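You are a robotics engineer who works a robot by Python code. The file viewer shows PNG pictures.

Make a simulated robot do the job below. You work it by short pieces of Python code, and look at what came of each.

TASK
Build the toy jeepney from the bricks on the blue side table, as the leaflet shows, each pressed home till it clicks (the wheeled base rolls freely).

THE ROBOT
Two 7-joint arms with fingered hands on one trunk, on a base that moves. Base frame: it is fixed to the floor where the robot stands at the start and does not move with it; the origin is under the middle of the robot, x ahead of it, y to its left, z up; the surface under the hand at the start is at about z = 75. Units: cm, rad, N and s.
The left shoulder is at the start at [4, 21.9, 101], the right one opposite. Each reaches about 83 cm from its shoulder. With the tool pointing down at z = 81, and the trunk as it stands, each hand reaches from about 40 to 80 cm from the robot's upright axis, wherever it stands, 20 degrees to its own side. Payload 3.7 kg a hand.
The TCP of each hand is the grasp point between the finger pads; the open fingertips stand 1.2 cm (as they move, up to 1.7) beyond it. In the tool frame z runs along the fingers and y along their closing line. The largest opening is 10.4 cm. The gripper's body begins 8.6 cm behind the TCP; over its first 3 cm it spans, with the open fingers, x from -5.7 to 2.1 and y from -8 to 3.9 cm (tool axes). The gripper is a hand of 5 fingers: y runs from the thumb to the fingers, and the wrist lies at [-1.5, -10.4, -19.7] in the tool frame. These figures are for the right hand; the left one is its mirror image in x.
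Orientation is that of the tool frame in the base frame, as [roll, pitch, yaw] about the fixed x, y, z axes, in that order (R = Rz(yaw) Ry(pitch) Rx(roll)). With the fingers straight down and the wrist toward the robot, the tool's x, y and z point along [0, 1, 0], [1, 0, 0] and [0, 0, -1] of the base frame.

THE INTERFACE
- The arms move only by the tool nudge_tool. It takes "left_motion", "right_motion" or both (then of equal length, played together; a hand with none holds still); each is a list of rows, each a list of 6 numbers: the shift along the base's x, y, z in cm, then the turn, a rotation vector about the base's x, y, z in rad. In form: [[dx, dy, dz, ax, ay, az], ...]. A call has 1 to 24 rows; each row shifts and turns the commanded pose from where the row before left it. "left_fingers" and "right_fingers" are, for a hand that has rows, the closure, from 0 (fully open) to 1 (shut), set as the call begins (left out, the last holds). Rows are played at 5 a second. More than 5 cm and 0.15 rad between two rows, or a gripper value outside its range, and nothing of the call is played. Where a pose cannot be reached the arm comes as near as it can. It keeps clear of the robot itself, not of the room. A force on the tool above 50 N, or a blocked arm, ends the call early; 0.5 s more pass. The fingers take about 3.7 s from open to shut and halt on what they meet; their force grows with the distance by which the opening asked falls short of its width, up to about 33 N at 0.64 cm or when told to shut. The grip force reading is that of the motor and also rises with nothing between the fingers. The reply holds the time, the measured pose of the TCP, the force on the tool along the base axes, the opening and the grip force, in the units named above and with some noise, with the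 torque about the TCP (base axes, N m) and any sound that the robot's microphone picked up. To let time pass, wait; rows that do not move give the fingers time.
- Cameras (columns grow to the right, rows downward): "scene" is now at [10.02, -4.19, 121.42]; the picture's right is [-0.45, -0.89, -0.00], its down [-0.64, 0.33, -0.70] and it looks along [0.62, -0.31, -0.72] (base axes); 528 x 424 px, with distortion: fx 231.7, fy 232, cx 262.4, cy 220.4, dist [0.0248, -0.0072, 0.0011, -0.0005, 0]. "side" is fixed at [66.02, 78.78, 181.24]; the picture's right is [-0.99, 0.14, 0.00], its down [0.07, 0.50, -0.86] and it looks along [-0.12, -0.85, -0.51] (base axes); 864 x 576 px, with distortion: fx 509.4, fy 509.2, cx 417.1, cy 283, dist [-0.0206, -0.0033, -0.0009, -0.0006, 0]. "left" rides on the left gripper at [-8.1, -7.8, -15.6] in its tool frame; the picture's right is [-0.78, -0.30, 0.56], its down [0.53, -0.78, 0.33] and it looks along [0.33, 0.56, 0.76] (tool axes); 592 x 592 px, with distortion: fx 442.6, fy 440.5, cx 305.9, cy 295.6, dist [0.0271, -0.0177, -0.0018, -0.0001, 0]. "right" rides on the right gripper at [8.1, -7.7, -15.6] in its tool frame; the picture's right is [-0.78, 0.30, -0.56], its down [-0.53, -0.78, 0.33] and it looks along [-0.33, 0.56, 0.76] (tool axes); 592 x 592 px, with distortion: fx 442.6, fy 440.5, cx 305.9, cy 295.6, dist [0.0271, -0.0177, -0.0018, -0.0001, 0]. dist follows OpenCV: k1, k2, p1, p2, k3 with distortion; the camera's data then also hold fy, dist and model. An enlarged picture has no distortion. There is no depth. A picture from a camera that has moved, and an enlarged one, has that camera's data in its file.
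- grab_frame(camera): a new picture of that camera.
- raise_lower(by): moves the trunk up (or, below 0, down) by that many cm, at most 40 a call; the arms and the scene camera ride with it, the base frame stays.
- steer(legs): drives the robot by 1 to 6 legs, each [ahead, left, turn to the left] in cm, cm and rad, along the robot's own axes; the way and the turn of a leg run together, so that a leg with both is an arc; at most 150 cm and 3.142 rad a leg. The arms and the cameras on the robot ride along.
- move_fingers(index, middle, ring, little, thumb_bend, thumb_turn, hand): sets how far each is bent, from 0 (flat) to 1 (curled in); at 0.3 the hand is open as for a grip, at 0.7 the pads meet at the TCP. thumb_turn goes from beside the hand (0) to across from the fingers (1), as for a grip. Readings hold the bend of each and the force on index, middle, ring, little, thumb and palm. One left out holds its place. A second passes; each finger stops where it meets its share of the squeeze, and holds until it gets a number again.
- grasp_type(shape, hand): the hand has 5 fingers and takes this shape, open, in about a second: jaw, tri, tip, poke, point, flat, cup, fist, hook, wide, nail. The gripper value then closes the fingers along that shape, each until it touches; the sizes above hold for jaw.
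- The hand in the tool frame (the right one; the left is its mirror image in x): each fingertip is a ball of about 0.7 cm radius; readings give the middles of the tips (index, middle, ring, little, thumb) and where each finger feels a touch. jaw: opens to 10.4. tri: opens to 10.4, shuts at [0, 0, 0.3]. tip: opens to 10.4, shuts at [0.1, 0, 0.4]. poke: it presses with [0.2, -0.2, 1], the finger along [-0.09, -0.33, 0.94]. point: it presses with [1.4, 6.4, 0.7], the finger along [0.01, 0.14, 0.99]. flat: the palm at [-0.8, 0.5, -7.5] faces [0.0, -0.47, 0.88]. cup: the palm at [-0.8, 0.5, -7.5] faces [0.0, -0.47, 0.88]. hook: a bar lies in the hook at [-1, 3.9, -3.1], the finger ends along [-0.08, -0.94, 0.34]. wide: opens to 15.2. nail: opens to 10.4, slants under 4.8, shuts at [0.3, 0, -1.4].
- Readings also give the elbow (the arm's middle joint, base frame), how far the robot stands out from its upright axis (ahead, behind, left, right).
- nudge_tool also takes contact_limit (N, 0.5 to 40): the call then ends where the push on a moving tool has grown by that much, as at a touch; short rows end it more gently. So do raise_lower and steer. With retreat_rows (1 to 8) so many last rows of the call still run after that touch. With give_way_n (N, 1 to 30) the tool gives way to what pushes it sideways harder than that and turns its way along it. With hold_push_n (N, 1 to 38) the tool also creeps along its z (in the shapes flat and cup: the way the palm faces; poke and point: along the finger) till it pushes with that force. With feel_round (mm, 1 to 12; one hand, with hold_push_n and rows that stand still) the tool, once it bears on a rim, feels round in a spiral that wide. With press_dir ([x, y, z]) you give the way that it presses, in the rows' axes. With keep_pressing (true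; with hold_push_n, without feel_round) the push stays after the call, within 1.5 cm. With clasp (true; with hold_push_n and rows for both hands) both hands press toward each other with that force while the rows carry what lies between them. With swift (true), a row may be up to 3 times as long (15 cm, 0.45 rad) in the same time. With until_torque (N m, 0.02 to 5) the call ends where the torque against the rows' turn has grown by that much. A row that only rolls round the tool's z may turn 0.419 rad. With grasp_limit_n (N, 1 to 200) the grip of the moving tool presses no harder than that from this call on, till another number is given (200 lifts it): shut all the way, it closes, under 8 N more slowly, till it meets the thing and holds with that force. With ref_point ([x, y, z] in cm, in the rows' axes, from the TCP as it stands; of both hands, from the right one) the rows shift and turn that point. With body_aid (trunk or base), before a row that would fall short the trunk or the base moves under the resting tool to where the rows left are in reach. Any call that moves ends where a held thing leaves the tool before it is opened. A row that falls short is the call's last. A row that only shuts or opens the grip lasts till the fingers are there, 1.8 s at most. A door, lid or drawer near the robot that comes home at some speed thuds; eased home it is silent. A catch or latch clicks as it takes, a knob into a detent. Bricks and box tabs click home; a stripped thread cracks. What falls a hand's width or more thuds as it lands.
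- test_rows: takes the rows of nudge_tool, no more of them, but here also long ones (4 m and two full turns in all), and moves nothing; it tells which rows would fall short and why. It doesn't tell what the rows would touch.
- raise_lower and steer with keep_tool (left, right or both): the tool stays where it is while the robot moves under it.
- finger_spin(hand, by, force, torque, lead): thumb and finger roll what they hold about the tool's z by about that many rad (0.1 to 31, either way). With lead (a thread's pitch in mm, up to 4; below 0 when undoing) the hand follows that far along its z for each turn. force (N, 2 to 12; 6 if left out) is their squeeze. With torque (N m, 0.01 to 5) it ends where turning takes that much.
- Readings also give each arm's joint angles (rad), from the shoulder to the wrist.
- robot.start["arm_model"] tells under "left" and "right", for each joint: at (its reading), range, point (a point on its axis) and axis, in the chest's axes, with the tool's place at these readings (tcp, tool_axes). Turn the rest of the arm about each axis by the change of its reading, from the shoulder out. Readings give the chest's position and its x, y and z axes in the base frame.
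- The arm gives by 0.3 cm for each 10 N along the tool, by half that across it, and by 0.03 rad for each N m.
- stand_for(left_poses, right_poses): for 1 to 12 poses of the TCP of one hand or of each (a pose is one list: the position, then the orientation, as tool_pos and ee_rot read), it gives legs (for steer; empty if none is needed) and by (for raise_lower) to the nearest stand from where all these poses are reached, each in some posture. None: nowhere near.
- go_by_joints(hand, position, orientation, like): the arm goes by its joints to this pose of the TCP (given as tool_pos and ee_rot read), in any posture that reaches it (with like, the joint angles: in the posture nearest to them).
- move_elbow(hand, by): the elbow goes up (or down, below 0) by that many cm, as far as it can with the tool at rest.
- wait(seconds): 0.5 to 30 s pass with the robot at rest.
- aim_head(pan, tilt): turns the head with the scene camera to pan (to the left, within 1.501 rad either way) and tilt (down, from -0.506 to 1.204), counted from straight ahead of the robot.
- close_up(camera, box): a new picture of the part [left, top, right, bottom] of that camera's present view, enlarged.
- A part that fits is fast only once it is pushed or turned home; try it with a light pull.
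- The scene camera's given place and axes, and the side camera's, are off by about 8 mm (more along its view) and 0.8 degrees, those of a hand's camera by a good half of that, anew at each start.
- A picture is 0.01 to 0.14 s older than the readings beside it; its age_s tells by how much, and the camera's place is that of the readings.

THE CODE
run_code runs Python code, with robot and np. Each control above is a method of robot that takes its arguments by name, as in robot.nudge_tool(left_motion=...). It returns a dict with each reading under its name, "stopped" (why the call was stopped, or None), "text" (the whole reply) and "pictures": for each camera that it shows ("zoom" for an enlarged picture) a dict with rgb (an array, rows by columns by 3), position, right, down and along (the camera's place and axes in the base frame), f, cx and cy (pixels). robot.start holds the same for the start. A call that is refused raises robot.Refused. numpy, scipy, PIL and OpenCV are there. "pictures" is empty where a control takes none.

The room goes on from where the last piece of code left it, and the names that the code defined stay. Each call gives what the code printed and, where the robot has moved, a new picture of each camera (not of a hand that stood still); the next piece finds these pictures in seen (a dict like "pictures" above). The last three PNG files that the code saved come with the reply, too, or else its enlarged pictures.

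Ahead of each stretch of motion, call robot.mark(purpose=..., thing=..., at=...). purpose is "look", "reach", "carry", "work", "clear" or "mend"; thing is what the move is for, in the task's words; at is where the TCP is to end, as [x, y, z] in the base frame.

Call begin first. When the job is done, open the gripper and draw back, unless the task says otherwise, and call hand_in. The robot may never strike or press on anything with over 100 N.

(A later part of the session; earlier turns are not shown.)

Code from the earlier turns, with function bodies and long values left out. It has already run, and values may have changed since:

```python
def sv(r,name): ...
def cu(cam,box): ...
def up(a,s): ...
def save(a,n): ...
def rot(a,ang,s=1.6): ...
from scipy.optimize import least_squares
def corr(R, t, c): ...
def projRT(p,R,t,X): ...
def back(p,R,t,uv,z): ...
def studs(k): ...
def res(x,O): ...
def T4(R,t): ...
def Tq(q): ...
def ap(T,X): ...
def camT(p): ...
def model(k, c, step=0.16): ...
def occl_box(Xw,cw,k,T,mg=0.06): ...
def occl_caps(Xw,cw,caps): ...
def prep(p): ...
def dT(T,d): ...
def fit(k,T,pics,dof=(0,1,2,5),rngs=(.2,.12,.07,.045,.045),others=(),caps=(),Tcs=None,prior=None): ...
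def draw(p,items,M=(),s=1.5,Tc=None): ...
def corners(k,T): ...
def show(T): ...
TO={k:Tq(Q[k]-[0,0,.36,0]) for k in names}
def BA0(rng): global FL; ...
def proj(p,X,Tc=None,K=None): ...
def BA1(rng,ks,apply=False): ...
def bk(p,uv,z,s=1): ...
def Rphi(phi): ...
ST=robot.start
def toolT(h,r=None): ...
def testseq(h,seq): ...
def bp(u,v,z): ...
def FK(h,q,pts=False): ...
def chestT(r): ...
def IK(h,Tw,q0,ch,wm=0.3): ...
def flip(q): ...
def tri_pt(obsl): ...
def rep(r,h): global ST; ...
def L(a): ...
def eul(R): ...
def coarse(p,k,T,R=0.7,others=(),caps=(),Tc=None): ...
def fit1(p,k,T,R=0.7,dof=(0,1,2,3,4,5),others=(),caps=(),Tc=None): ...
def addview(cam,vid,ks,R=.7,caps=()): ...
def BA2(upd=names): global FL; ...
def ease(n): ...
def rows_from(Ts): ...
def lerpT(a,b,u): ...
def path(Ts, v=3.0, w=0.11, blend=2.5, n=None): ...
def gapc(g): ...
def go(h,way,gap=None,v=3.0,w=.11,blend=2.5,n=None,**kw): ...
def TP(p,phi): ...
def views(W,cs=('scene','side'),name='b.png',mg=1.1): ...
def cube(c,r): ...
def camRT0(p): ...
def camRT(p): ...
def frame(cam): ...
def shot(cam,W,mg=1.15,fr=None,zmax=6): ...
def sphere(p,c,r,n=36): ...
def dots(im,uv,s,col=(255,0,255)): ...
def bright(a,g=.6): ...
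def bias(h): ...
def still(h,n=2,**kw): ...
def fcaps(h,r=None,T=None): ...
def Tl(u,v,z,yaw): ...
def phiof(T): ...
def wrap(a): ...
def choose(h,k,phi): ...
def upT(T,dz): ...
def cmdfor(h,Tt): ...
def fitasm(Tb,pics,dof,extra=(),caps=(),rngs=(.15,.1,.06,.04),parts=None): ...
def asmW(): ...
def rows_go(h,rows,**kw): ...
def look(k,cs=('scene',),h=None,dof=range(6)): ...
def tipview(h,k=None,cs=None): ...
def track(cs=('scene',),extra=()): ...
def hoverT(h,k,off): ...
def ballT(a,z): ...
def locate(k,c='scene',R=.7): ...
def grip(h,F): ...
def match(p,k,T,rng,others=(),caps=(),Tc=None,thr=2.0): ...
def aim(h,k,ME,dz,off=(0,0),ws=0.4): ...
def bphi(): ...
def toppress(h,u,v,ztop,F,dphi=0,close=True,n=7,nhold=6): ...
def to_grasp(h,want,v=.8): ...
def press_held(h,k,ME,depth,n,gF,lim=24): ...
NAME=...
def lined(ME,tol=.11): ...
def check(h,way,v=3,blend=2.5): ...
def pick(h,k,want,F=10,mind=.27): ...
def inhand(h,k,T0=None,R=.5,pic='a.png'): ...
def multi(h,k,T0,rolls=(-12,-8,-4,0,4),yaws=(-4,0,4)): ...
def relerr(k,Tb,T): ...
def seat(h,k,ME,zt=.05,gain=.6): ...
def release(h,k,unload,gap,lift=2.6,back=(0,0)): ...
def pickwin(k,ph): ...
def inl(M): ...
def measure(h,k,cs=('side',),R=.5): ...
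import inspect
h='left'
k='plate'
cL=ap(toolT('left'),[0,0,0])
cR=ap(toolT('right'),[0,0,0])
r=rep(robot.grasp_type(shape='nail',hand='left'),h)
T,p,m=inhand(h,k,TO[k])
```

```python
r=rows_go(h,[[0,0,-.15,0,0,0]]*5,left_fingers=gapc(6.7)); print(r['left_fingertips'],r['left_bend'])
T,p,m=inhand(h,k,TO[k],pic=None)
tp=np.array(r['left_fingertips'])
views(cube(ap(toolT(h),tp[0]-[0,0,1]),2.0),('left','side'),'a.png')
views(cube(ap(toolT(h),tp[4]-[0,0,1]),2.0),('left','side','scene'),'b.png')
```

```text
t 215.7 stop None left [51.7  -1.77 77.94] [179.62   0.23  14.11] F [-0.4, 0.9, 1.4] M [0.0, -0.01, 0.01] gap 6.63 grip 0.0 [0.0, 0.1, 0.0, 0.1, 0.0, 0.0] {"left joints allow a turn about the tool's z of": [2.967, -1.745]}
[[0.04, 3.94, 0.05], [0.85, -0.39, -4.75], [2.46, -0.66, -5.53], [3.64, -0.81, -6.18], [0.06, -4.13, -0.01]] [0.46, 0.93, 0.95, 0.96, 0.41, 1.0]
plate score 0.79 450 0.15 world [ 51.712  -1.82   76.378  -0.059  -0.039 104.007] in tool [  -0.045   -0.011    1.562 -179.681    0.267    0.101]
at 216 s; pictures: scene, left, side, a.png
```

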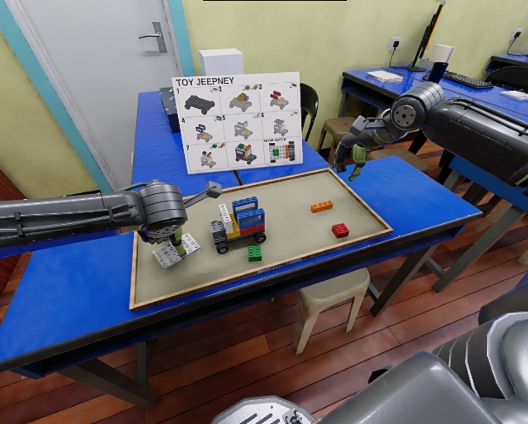

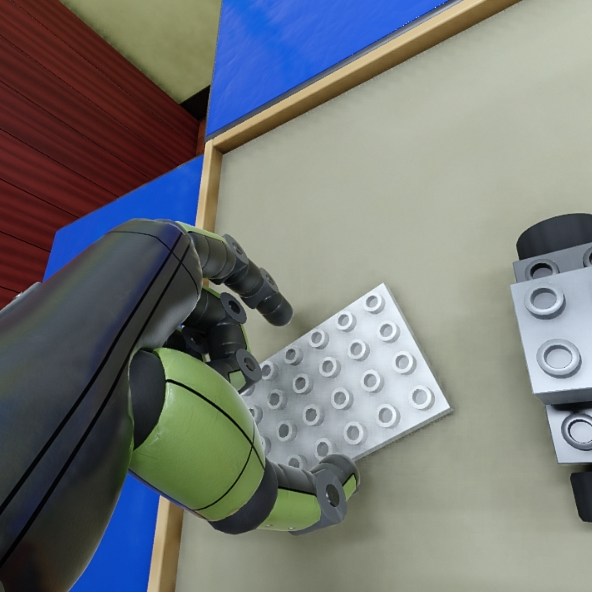

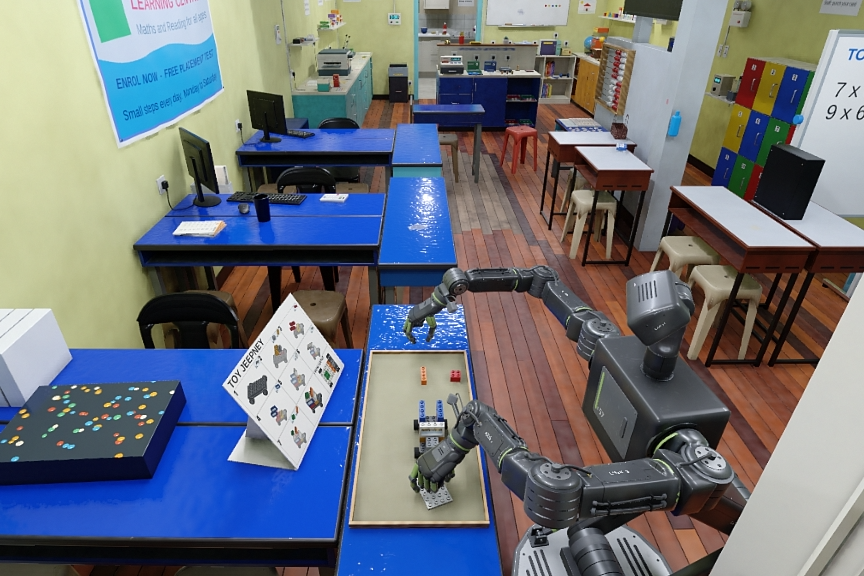

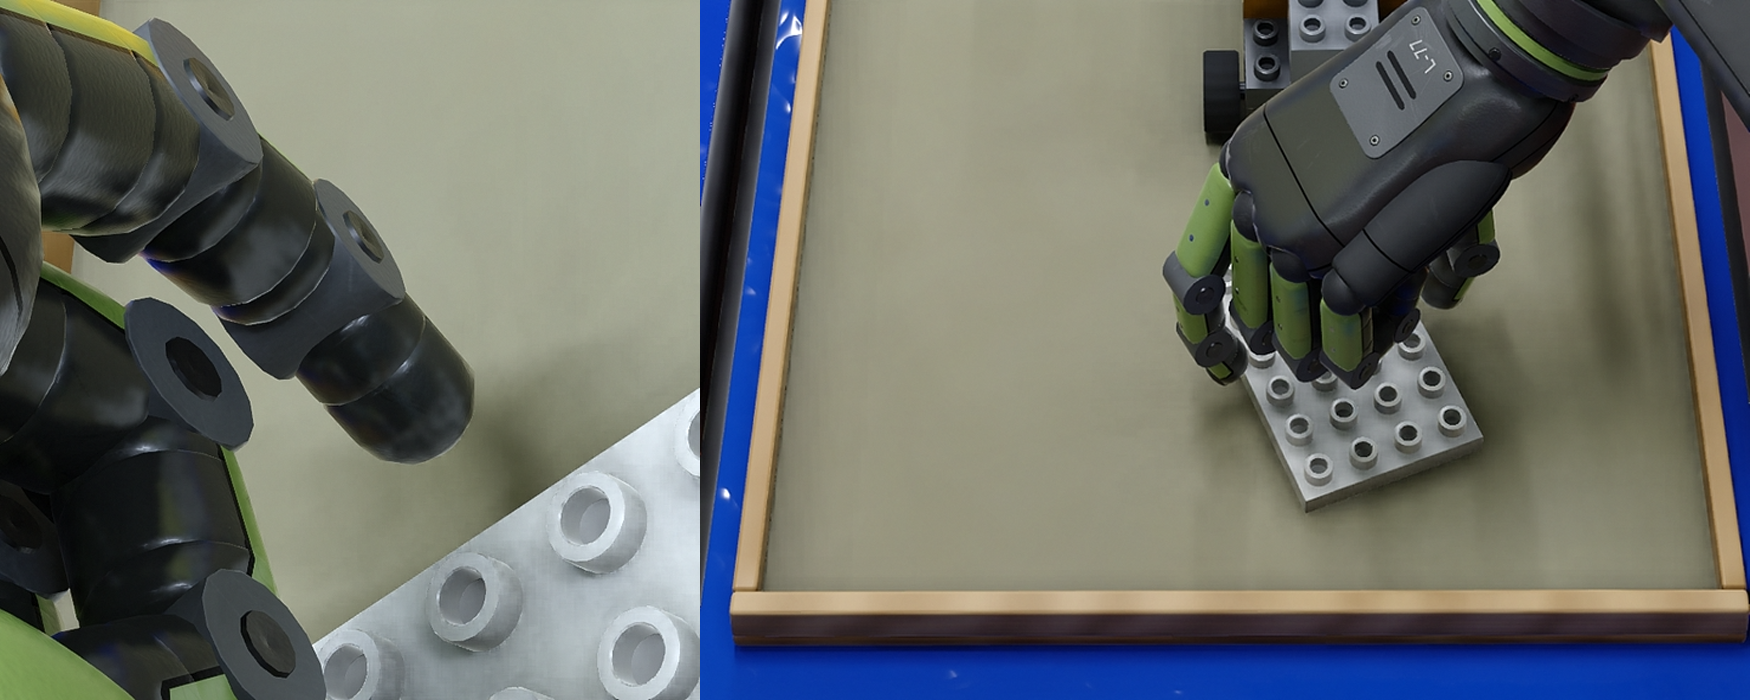

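```python
pi_=shot('left',cube(ap(toolT(h),tp[0]-[0,0,1]),2.0),1.1); pt_=shot('left',cube(ap(toolT(h),tp[4]-[0,0,1]),2.0),1.1)
ps_=shot('scene',cube(ap(toolT(h),tp[4]-[0,0,1]),2.0),1.1); pd_=shot('side',cube(ap(toolT(h),[0,0,-1]),2.0),1.1)
print(pi_['rgb'].shape,ps_['rgb'].shape,pd_['rgb'].shape)
save(np.hstack([pi_['rgb'],pt_['rgb']]),'a.png')
c1=ps_['rgb'][112:312,164:364]; c2=pd_['rgb'][188:388,262:602]
save(np.hstack([up(c1,3.4),up(c2,3.4)]),'c.png')
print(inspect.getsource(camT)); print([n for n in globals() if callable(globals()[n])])
```

```text
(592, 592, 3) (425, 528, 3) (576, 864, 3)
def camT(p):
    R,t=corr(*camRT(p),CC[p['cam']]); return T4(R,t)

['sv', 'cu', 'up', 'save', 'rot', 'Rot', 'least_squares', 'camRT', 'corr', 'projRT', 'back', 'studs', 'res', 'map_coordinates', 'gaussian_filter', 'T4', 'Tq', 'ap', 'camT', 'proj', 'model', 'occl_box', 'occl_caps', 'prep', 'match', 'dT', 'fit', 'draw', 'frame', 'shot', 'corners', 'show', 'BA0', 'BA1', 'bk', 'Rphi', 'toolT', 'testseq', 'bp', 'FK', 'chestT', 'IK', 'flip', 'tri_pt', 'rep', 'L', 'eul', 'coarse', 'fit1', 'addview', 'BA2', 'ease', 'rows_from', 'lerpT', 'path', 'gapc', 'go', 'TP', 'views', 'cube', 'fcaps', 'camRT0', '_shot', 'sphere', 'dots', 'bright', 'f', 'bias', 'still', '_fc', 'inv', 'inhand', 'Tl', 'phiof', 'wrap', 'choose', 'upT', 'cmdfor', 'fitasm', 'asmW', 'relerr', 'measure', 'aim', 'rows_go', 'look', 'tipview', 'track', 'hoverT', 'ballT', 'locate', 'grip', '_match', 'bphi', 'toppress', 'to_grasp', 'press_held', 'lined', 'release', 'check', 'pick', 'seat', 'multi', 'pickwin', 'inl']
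at 216 s; pictures: a.png, c.png
```

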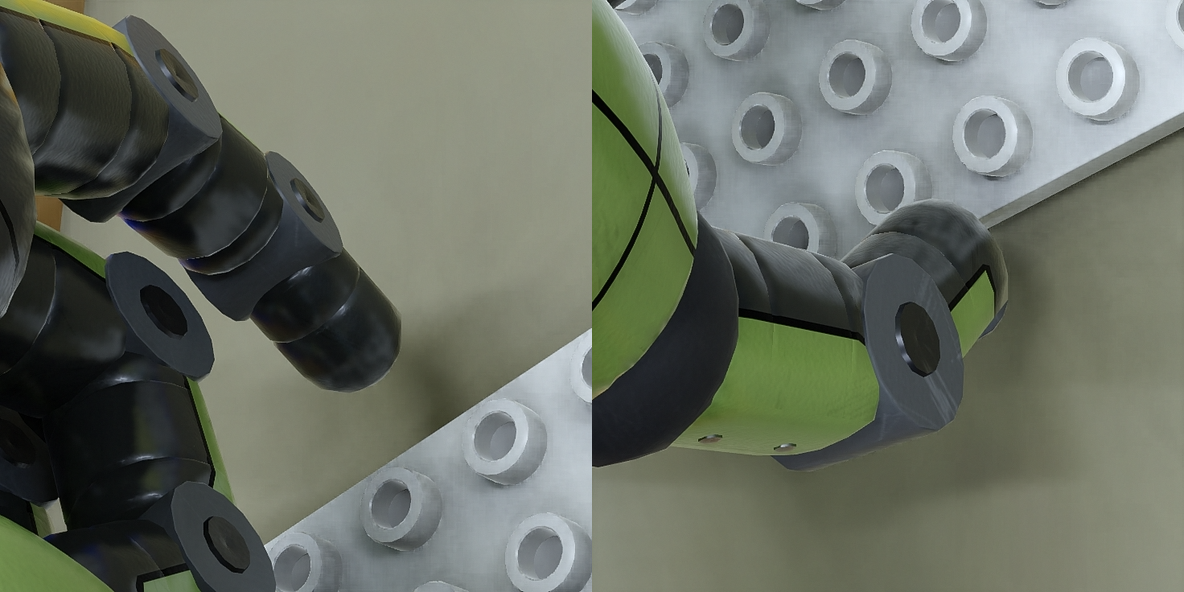

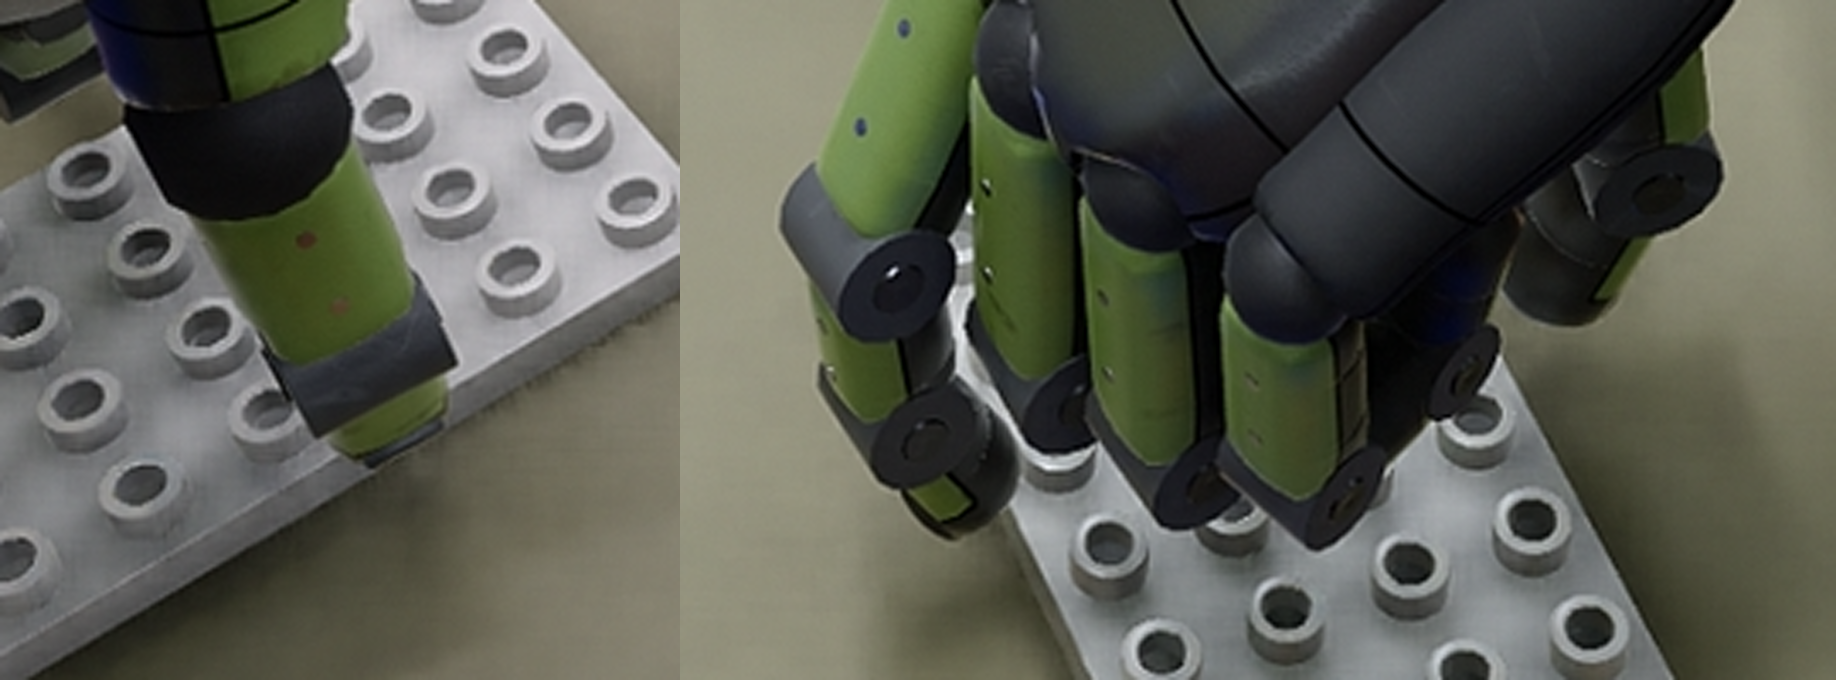

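```python
def rayplane(p,uv,x0):
    f=lambda yz: proj(p,ap(toolT(h),np.array([[x0,yz[0],yz[1]]])))[0][:2]-np.array(uv) if not isinstance(proj(p,ap(toolT(h),np.zeros((1,3)))),tuple) else proj(p,ap(toolT(h),np.array([[x0,yz[0],yz[1]]])))[0][0]-np.array(uv)
    return least_squares(f,[0,0]).x
for x0 in(-.8,-.9,-1.0):
    a=rayplane(pi_,(308,197),x0); b=rayplane(pt_,(919-592,340),x0-.1)
    print(x0,'index DIP',a,np.degrees(np.arctan2(a[0]-3.94,.05-a[1])),np.hypot(a[0]-3.94,.05-a[1]),'thumb IP',b,np.degrees(np.arctan2(-4.13-b[0],0-b[1])),np.hypot(-4.13-b[0],b[1]))
# thumb side stripe direction
a=rayplane(pt_,(948-592,310),-.75); b=rayplane(pt_,(987-592,265),-.75); print(a,b,np.degrees(np.arctan2(b[0]-a[0],b[1]-a[1])))
print('thumb nail corner',rayplane(pt_,(1006-592,305),-.45))
```

```text
-0.8 index DIP [ 5.041 -1.189] 41.63159935176679 1.6575168157615552 thumb IP [-4.934 -2.246] 19.686175343275334 2.385835569824061
-0.9 index DIP [ 4.875 -1.38 ] 33.176163986802976 1.7084540534416401 thumb IP [-4.97  -2.426] 19.09599137678202 2.5672491736553114
-1.0 index DIP [ 4.709 -1.571] 25.36835184099737 1.794039574620443 thumb IP [-5.006 -2.606] 18.583758787381548 2.748899202869985
[-4.58  -1.174] [-4.069  0.095] 21.95386577350423
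thumb nail corner [-4.4    0.822]
at 216 s; pictures: none, as the robot has not moved
```

```python
r=rows_go(h,[[0,0,-.05,0,0,0]]*3,left_fingers=gapc(4.8)); print(r['left_fingertips'],r['left_bend'])
T,p,m=inhand(h,k,TO[k],pic=None)
tp=np.array(r['left_fingertips'])
pi_=shot('left',cube(ap(toolT(h),tp[0]-[0,0,.5]),2.0),1.1); pt_=shot('left',cube(ap(toolT(h),tp[4]-[0,0,.5]),2.0),1.1)
ps_=shot('scene',cube(ap(toolT(h),tp[4]-[0,0,.5]),2.0),1.1); pd_=shot('side',cube(ap(toolT(h),[0,0,-1]),2.0),1.1)
save(np.hstack([pi_['rgb'],pt_['rgb']]),'a.png')
c1=ps_['rgb'][112:312,164:364]; c2=pd_['rgb'][188:388,262:602]
save(np.hstack([up(c1,3.4),up(c2,3.4)]),'c.png')
```

```text
t 217.4 stop None left [51.65 -1.69 77.78] [179.62   0.23  14.11] F [-0.2, 0.2, 0.1] M [0.0, -0.01, 0.01] gap 4.78 grip 0.0 [0.0, 0.0, 0.1, 0.0, 0.1, 0.1] {"left joints allow a turn about the tool's z of": [2.967, -1.745]}
[[-0.07, 3.1, -1.42], [0.85, -0.39, -4.75], [2.46, -0.66, -5.53], [3.61, -0.81, -6.15], [0.01, -3.18, -1.41]] [0.6, 0.93, 0.95, 0.96, 0.38, 1.0]
plate score 0.8 439 0.14 world [ 51.632  -1.767  76.402  -0.12   -0.048 103.993] in tool [  -0.065   -0.045    1.378 -179.742    0.276    0.115]
at 217 s; pictures: scene, left, side, a.png, c.png
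```

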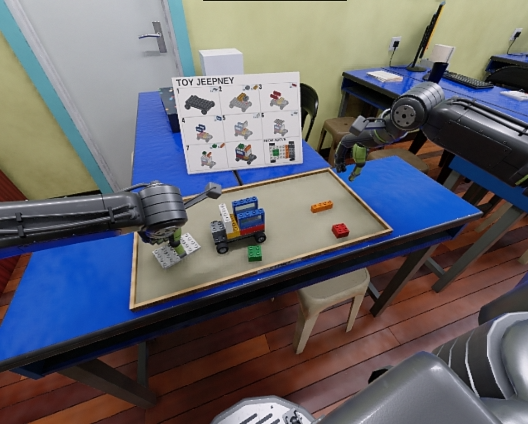

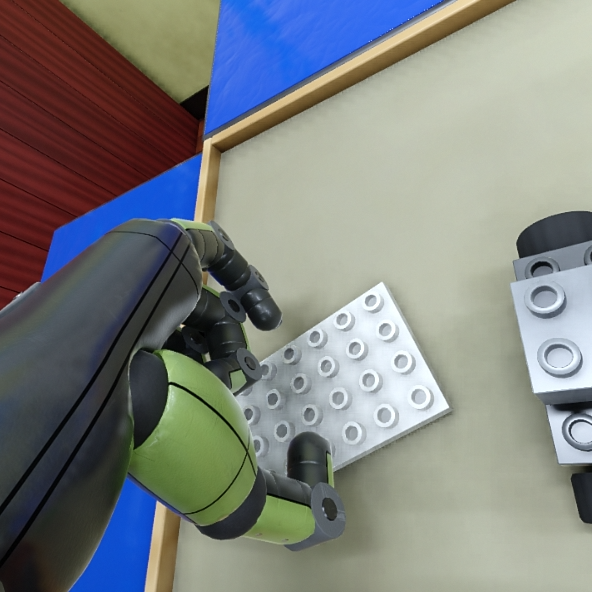

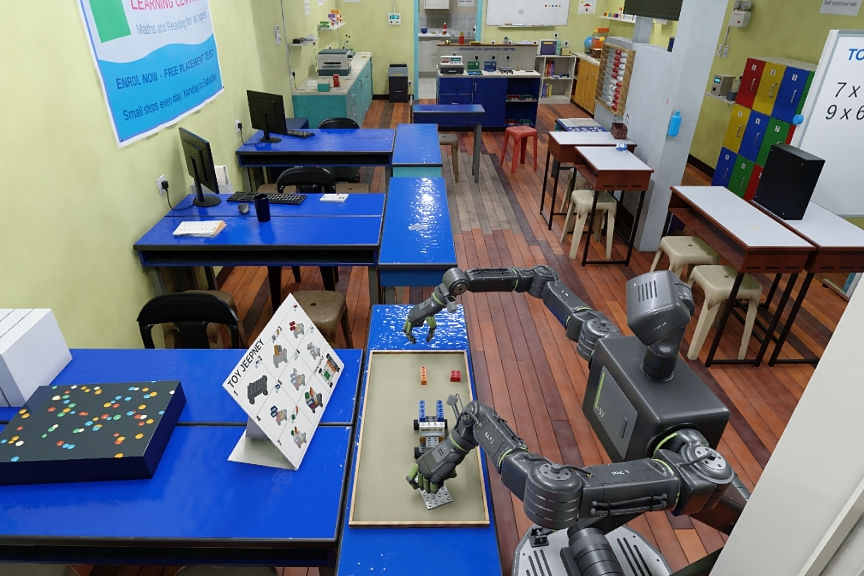

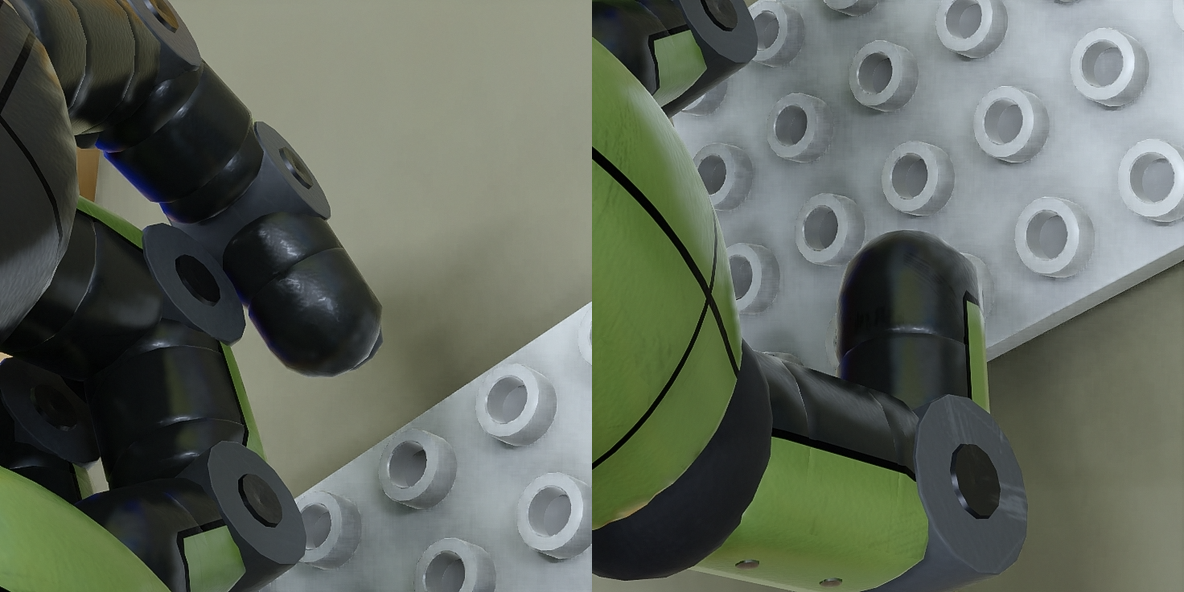

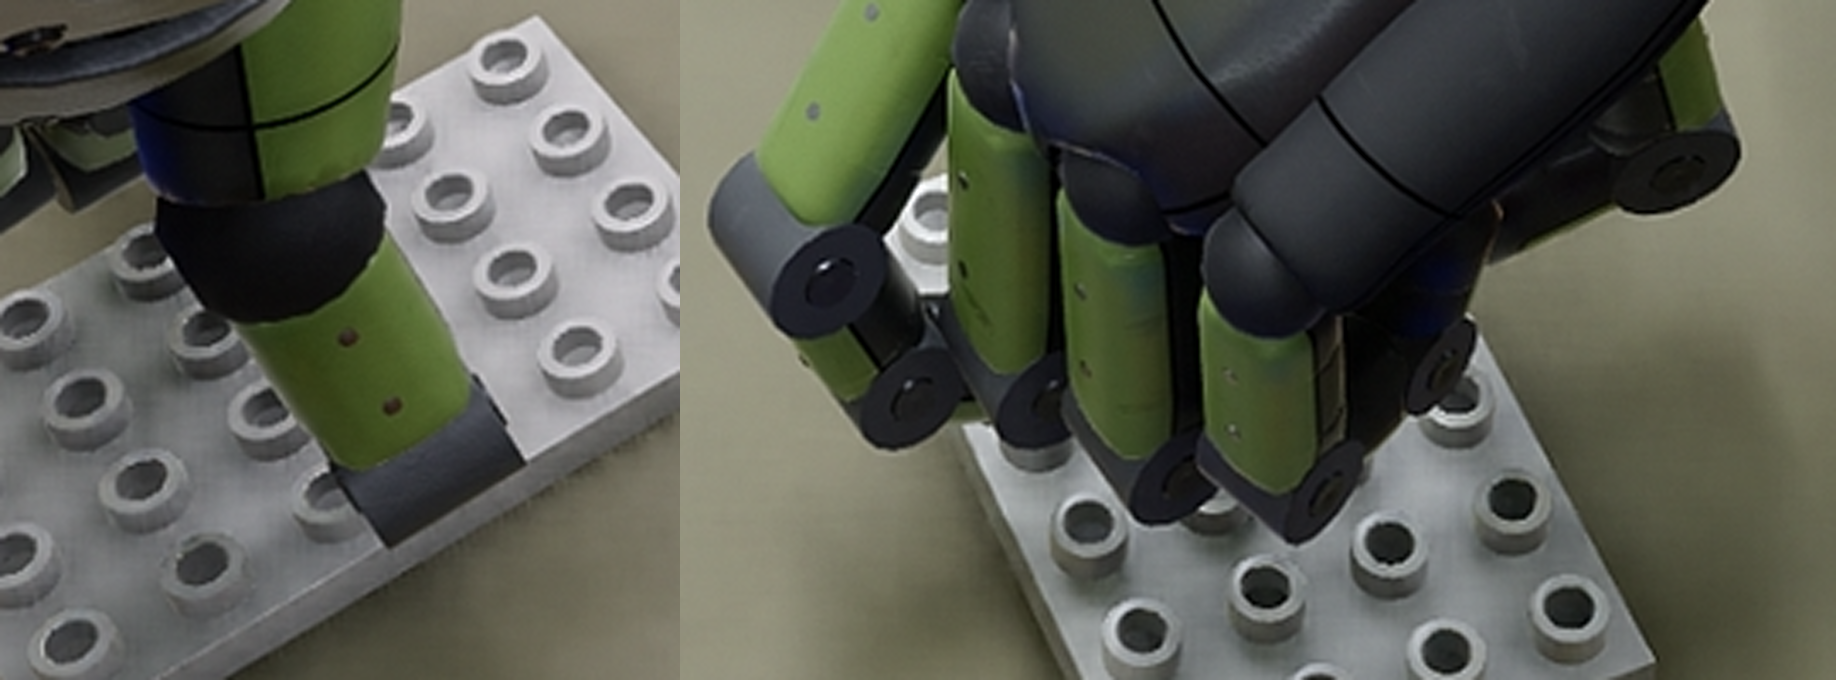

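```python
for x0 in(-.85,-.9,-.95):
    a=rayplane(pi_,(295,168),x0); b=rayplane(pt_,(976-592,482),x0-.1)
    print(x0,'index DIP',a,np.degrees(np.arctan2(a[0]-3.1,-1.42-a[1])),np.hypot(a[0]-3.1,-1.42-a[1]),'thumb IP',b,np.degrees(np.arctan2(-3.18-b[0],-1.41-b[1])),np.hypot(-3.18-b[0],-1.41-b[1]))
a=rayplane(pt_,(969-592,395),-.75); b=rayplane(pt_,(966-592,295),-.75); print(a,b,np.degrees(np.arctan2(b[0]-a[0],b[1]-a[1])))
for x0 in(-.3,-.4,-.5): print('index nail corner',x0,rayplane(pi_,(381,343),x0),rayplane(pi_,(372,357),x0))
pz=shot('left',cube(ap(toolT(h),tp[0]+[0,-.2,.3]),.7),1.1); pz2=shot('left',cube(ap(toolT(h),tp[4]+[0,.2,.3]),.7),1.1)
save(np.hstack([up(np.clip((pz['rgb']/255.)**.6*255,0,255).astype(np.uint8),1.3),up(np.clip((pz2['rgb']/255.)**.6*255,0,255).astype(np.uint8),1.3)]),'a.png')
```

```text
-0.85 index DIP [ 4.637 -2.193] 63.318425086859854 1.7203968132602336 thumb IP [-5.352 -2.8  ] 57.3851504246419 2.579206007849022
-0.9 index DIP [ 4.556 -2.282] 59.37418820086967 1.6922297671037754 thumb IP [-5.368 -2.887] 55.980214109243626 2.6397079512041803
-0.95 index DIP [ 4.475 -2.372] 55.31639656272184 1.6723297606355836 thumb IP [-5.383 -2.974] 54.639001587174775 2.7017254393581
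[-4.444 -2.039] [-3.336 -1.391] 59.629537742085525
index nail corner -0.3 [ 3.039 -0.562] [ 2.721 -0.886]
index nail corner -0.4 [ 2.908 -0.749] [ 2.594 -1.069]
index nail corner -0.5 [ 2.777 -0.936] [ 2.466 -1.252]
at 217 s; pictures: a.png
```

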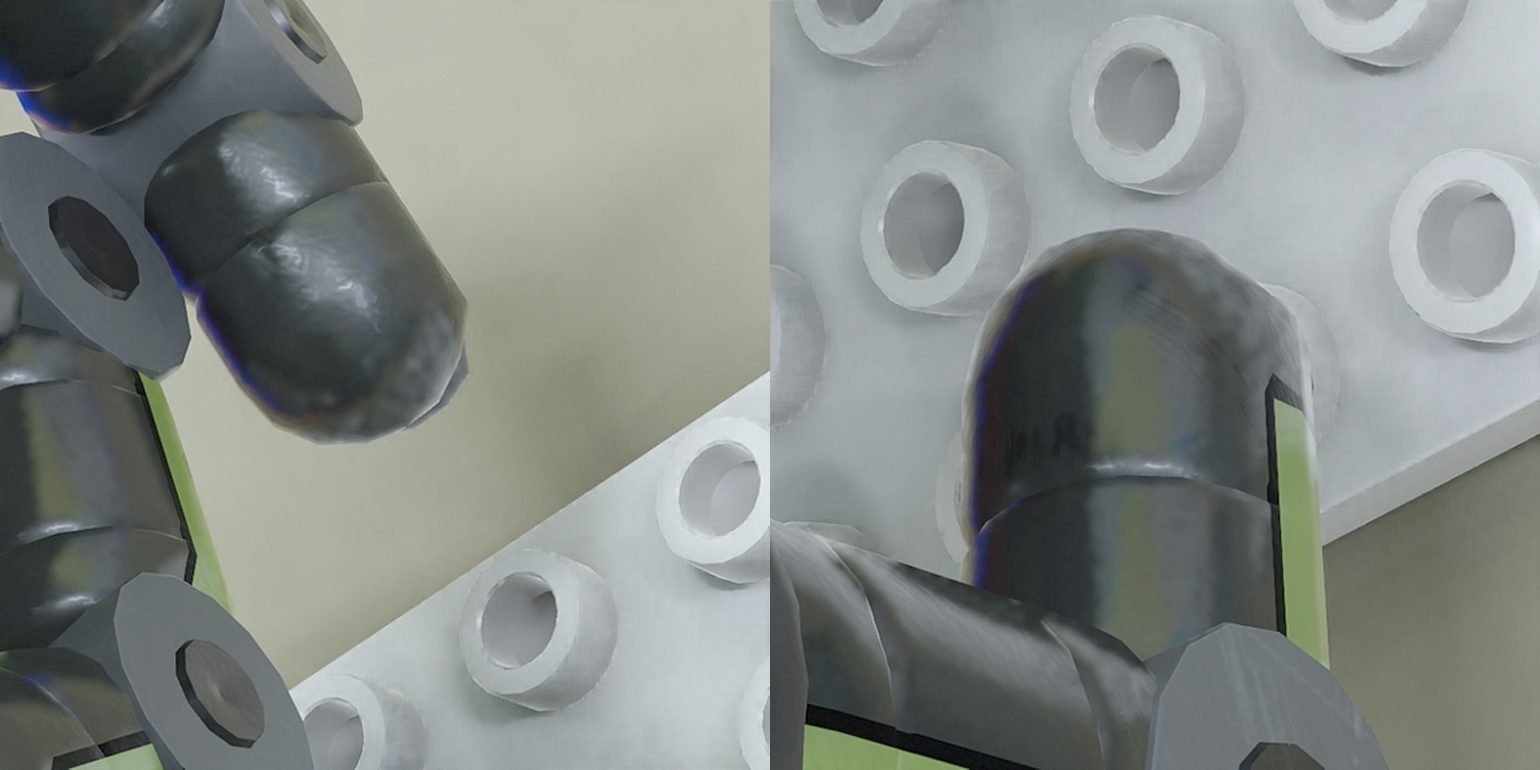

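```python
robot.mark(purpose='reach',thing=NAME[k],at=L(TO[k][:3,3]-[0,0,.55]))
r=rows_go(h,[[0,0,z,0,0,0] for z in(-.3,-.45,-.45,-.3,-.2,-.1)],contact_limit=4)
if not r['stopped']: r=rows_go(h,[[0]*6]*3,hold_push_n=3)
print(r['left_fingertips'])
T,p,m=inhand(h,k,TO[k])
```

```text
t 219.0 stop None left [51.63 -1.66 76.14] [179.85   0.11  14.11] F [-0.9, -0.9, 2.1] M [-0.03, 0.07, -0.02] gap 4.79 grip 0.1 [0.0, 0.0, 0.0, 0.0, 2.6, 0.0] {'left_touch': [None, None, None, None, [-0.57, -2.9, -0.71]], "left joints allow a turn about the tool's z of": [2.967, -1.745]}
t 219.8 stop None left [51.66 -1.63 76.1 ] [179.85   0.11  14.11] F [-0.7, 0.1, 3.0] M [-0.02, 0.06, -0.02] gap 4.74 grip 0.1 [0.0, 0.0, 0.0, 0.0, 2.7, 0.0] {'left_mean force': [-0.55, 0.5, 2.78], 'left_touch': [None, None, None, None, [-0.5, -2.71, -0.7]], 'right_mean force': [-0.22, 0.09, -0.18], "left joints allow a turn about the tool's z of": [2.793, -1.745]}
[[-0.07, 3.1, -1.42], [0.85, -0.39, -4.75], [2.46, -0.66, -5.53], [3.61, -0.81, -6.15], [-0.06, -3.11, -1.4]]
plate score 0.74 370 0.15 world [ 51.664  -1.742  76.458   0.026  -0.198 103.959] in tool [  -0.11    -0.022   -0.358 -179.825    0.312    0.148]
at 220 s; pictures: scene, left, side, a.png
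```

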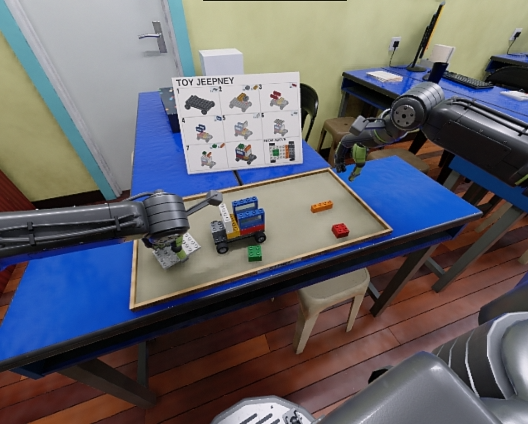

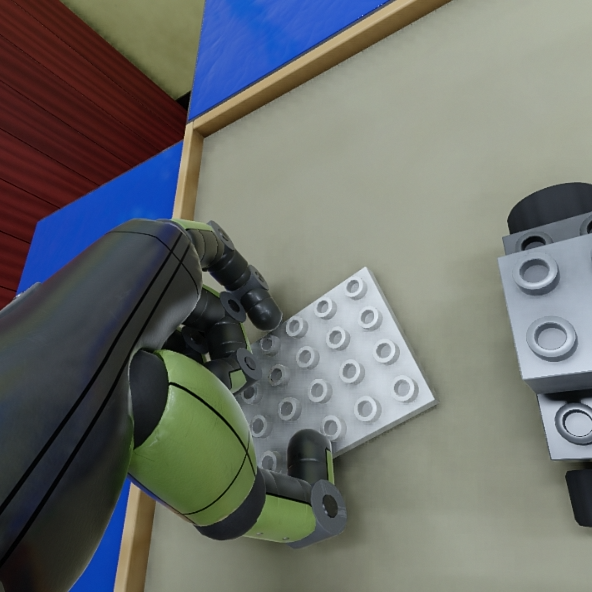

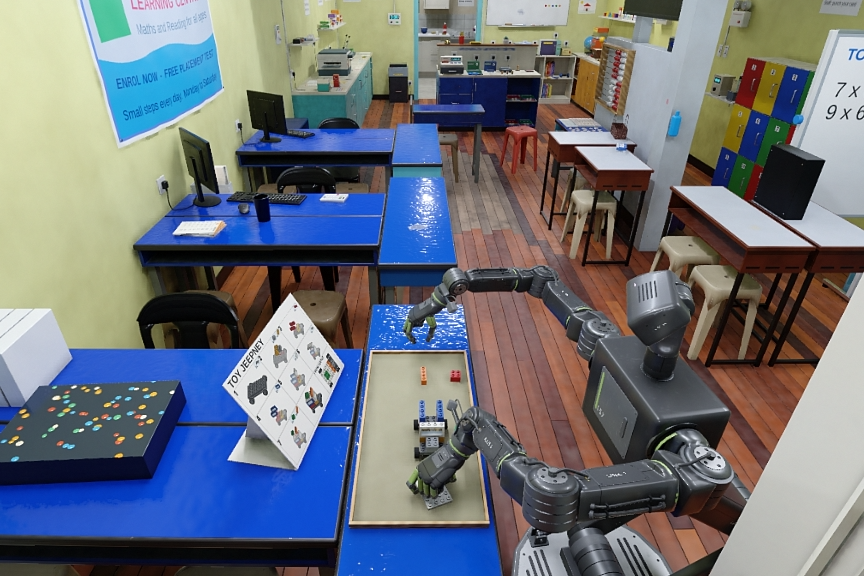

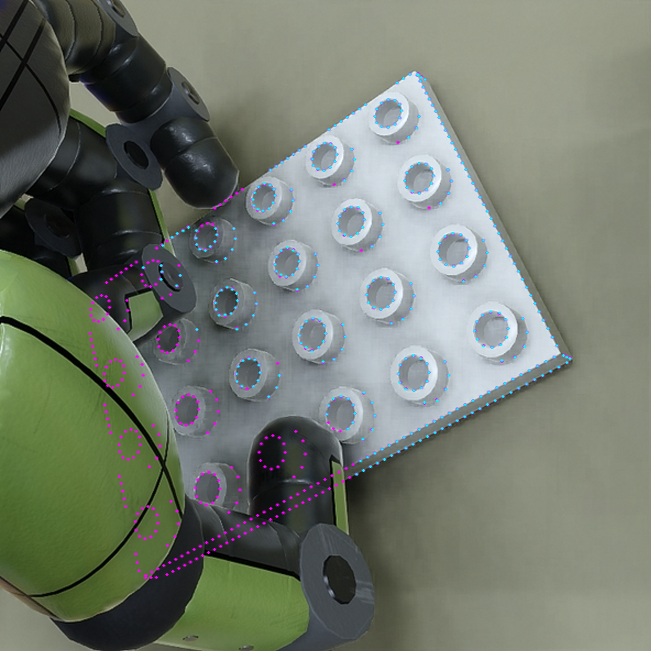

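```python
r=rows_go(h,[[0,0,.25,0,0,0],[0,0,0,0,0,0],[0,0,-.15,0,0,0],[0,0,-.15,0,0,0]],left_fingers=gapc(5.15))
print(r['left_fingertips'])
T,p,m=inhand(h,k,TO[k],pic=None)
r=rows_go(h,[[0]*6]*3,hold_push_n=4)
print(r['left_fingertips'])
T,p,m=inhand(h,k,TO[k])
```

```text
t 220.9 stop None left [51.57 -1.75 76.07] [179.62   0.23  13.93] F [-0.8, -0.6, 3.2] M [-0.05, 0.09, -0.02] gap 5.12 grip 0.1 [0.1, 0.1, 0.0, 0.1, 3.2, 0.0] {'left_touch': [None, None, None, None, [0.3, -2.94, -0.41]], "left joints allow a turn about the tool's z of": [2.793, -1.745]}
[[0.0, 3.35, -1.11], [0.85, -0.39, -4.75], [2.46, -0.66, -5.53], [3.61, -0.81, -6.15], [-0.07, -3.43, -1.22]]
plate score 0.74 377 0.16 world [ 51.58   -1.782  76.496  -0.182  -0.076 103.856] in tool [  -0.035    0.005   -0.425 -179.804    0.305    0.081]
t 221.6 stop None left [51.57 -1.75 76.04] [179.79   0.11  14.05] F [-1.5, -0.8, 3.3] M [-0.01, 0.12, -0.04] gap 5.12 grip 0.1 [0.1, 0.0, 0.0, 0.0, 3.6, 0.0] {'left_mean force': [-1.12, -0.16, 3.36], 'left_touch': [None, None, None, None, [0.27, -2.82, -0.41]], 'right_mean force': [-0.09, -0.42, -0.19], "left joints allow a turn about the tool's z of": [2.793, -1.745]}
[[0.0, 3.35, -1.11], [0.85, -0.39, -4.75], [2.46, -0.66, -5.53], [3.61, -0.81, -6.15], [0.0, -3.28, -1.22]]
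plate score 0.73 368 0.15 world [ 51.579  -1.795  76.488  -0.098  -0.206 103.923] in tool [  -0.047   -0.001   -0.448 -179.892    0.32     0.128]
at 222 s; pictures: scene, left, side, a.png
```

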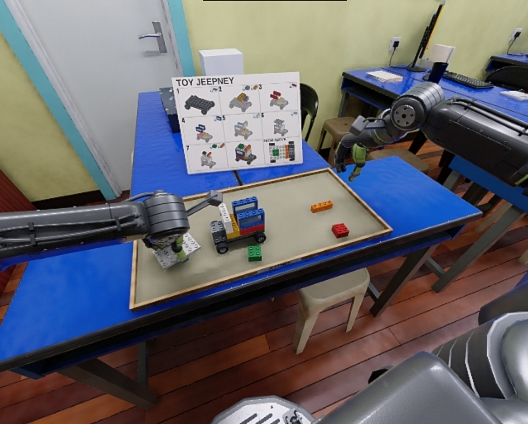

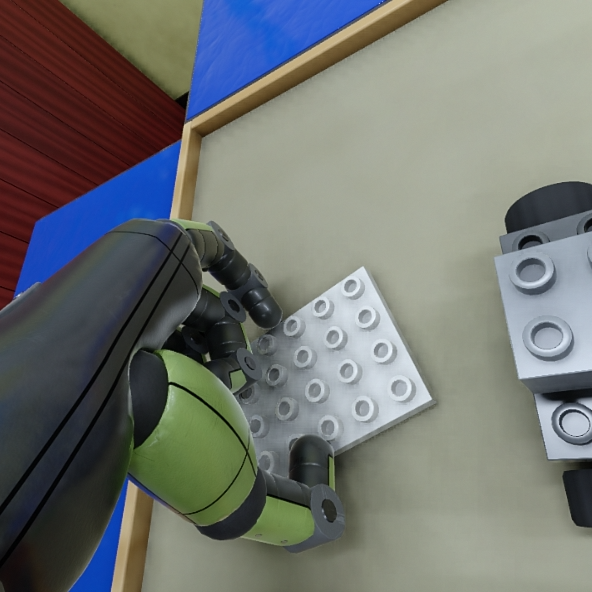

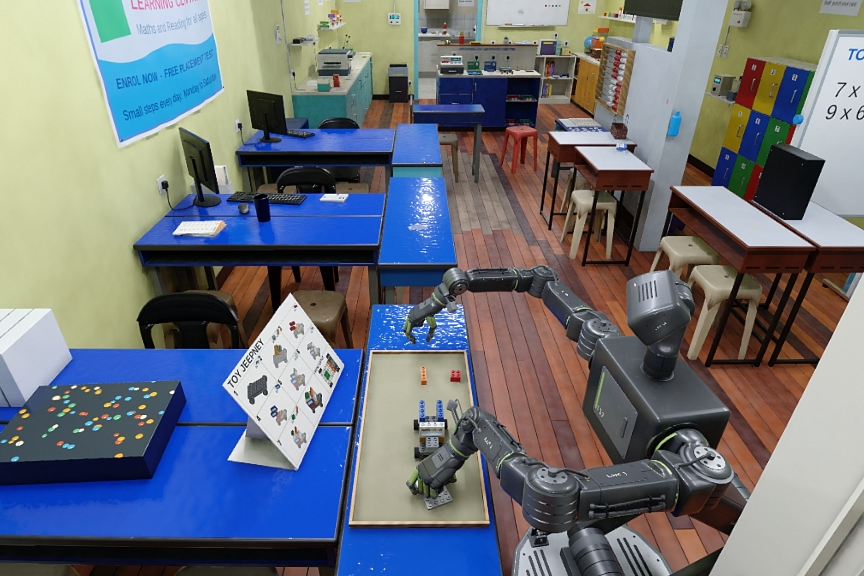

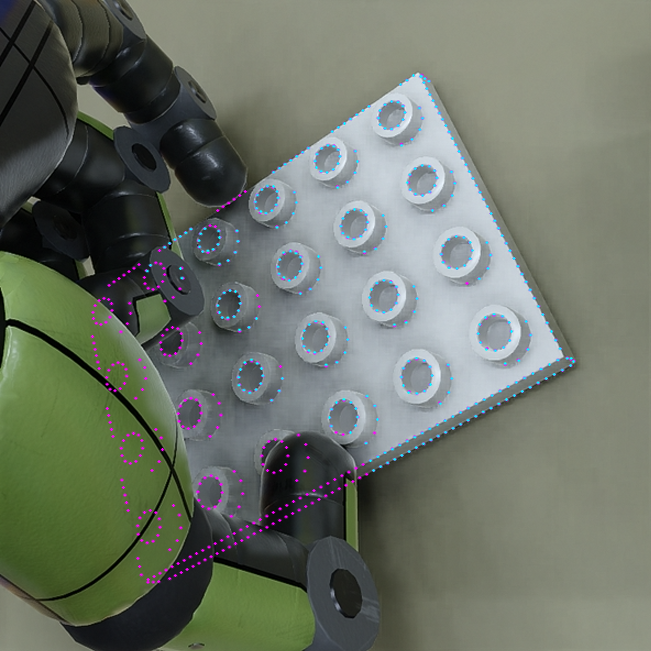

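```python
ph=phiof(toolT(h)); ax=np.radians(1.2)*np.array([-np.sin(np.radians(ph)),np.cos(np.radians(ph)),0])
r=rows_go(h,[[0,0,-.09,*(ax/2)]]*2); print(r['left_fingertips'])
r=grip(h,6); print(r['left_fingertips'])
T,p,m=inhand(h,k,TO[k])
```

```text
t 222.3 stop None left [51.59 -1.87 75.92] [-179.45    0.17   13.99] F [0.3, -1.2, 6.1] M [0.01, 0.14, 0.04] gap 5.12 grip 0.1 [0.3, 0.0, 0.0, 0.0, 5.5, 0.0] {'left_touch': [[0.5, 2.94, -0.44], None, None, None, [0.33, -2.87, -0.42]], "left joints allow a turn about the tool's z of": [2.793, -1.571]}
[[0.0, 3.35, -1.11], [0.85, -0.39, -4.75], [2.46, -0.66, -5.53], [3.61, -0.81, -6.15], [0.0, -3.28, -1.22]]
t 223.4 stop None left [51.57 -1.86 75.87] [-179.34    0.11   13.93] F [-0.1, 0.1, 4.9] M [-0.05, 0.1, -0.01] gap 5.09 grip 6.0 [6.4, 0.0, 0.1, 0.1, 9.4, 0.1] {'left_mean force': [-1.13, -0.06, 4.89], 'left_touch': [[0.42, 3.15, -0.49], None, None, None, [-0.13, -2.91, -0.51]], 'right_mean force': [0.03, -0.15, 0.06], "left joints allow a turn about the tool's z of": [2.793, -1.571]}
[[0.03, 3.45, -1.17], [0.93, -0.41, -5.22], [2.46, -0.69, -6.05], [3.59, -0.63, -6.56], [0.0, -3.28, -1.22]]
plate score 0.74 367 0.16 world [ 51.619  -1.919  76.432  -0.148  -0.238 104.338] in tool [ -0.07    0.027  -0.562 179.187   0.348  -0.407]
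at 223 s; pictures: scene, side, a.png
```

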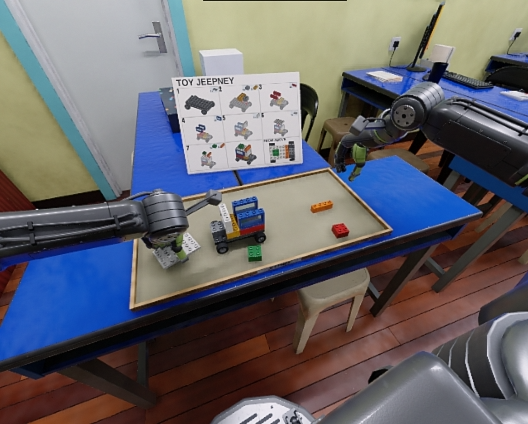

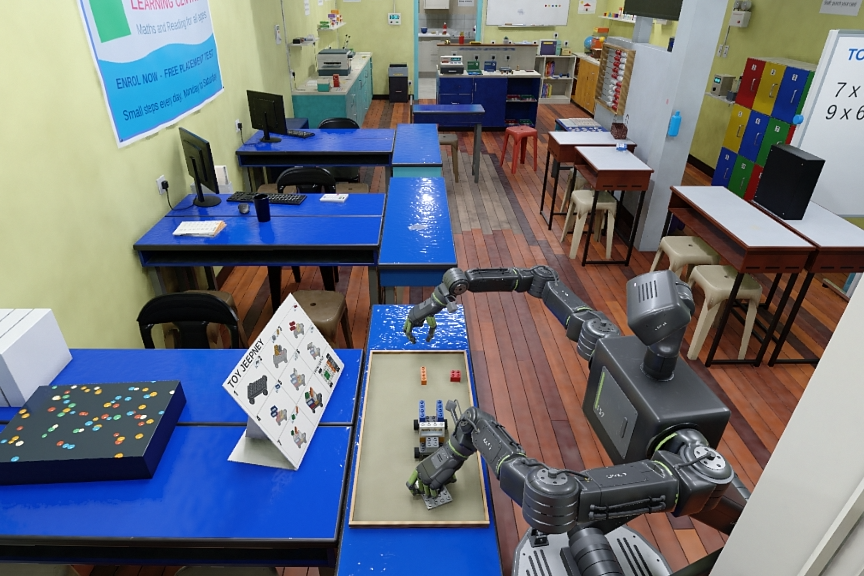

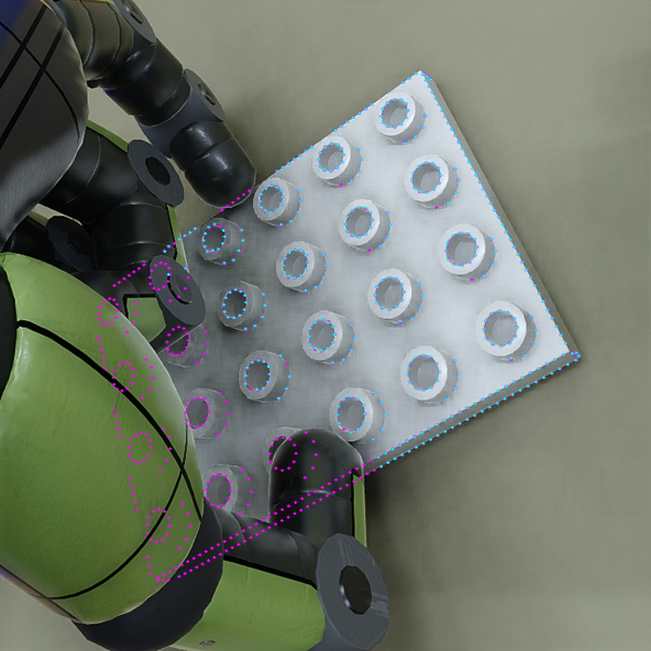

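```python
tp=np.array(r['left_fingertips'])
gm=lambda im:np.clip((im/255.)**.7*255,0,255).astype(np.uint8)
def tips2():
    tp=np.array(ST['left_fingertips'])
    pz=shot('left',cube(ap(toolT(h),tp[0]+[0,-.2,.5]),.7),1.1); pz2=shot('left',cube(ap(toolT(h),tp[4]+[0,.2,.5]),.7),1.1)
    save(np.hstack([up(gm(pz['rgb']),1.3),up(gm(pz2['rgb']),1.3)]),'a.png')
    ps_=shot('scene',cube(ap(toolT(h),tp[4]+[0,0,.5]),2.0),1.1); pd_=shot('side',cube(ap(toolT(h),[0,0,-1]),2.0),1.1)
    c1=ps_['rgb'][112:312,164:364]; c2=pd_['rgb'][188:388,262:602]
    save(np.hstack([up(gm(c1),3.4),up(gm(c2),3.4)]),'c.png')
tips2()
```

```text
at 223 s; pictures: a.png, c.png
```

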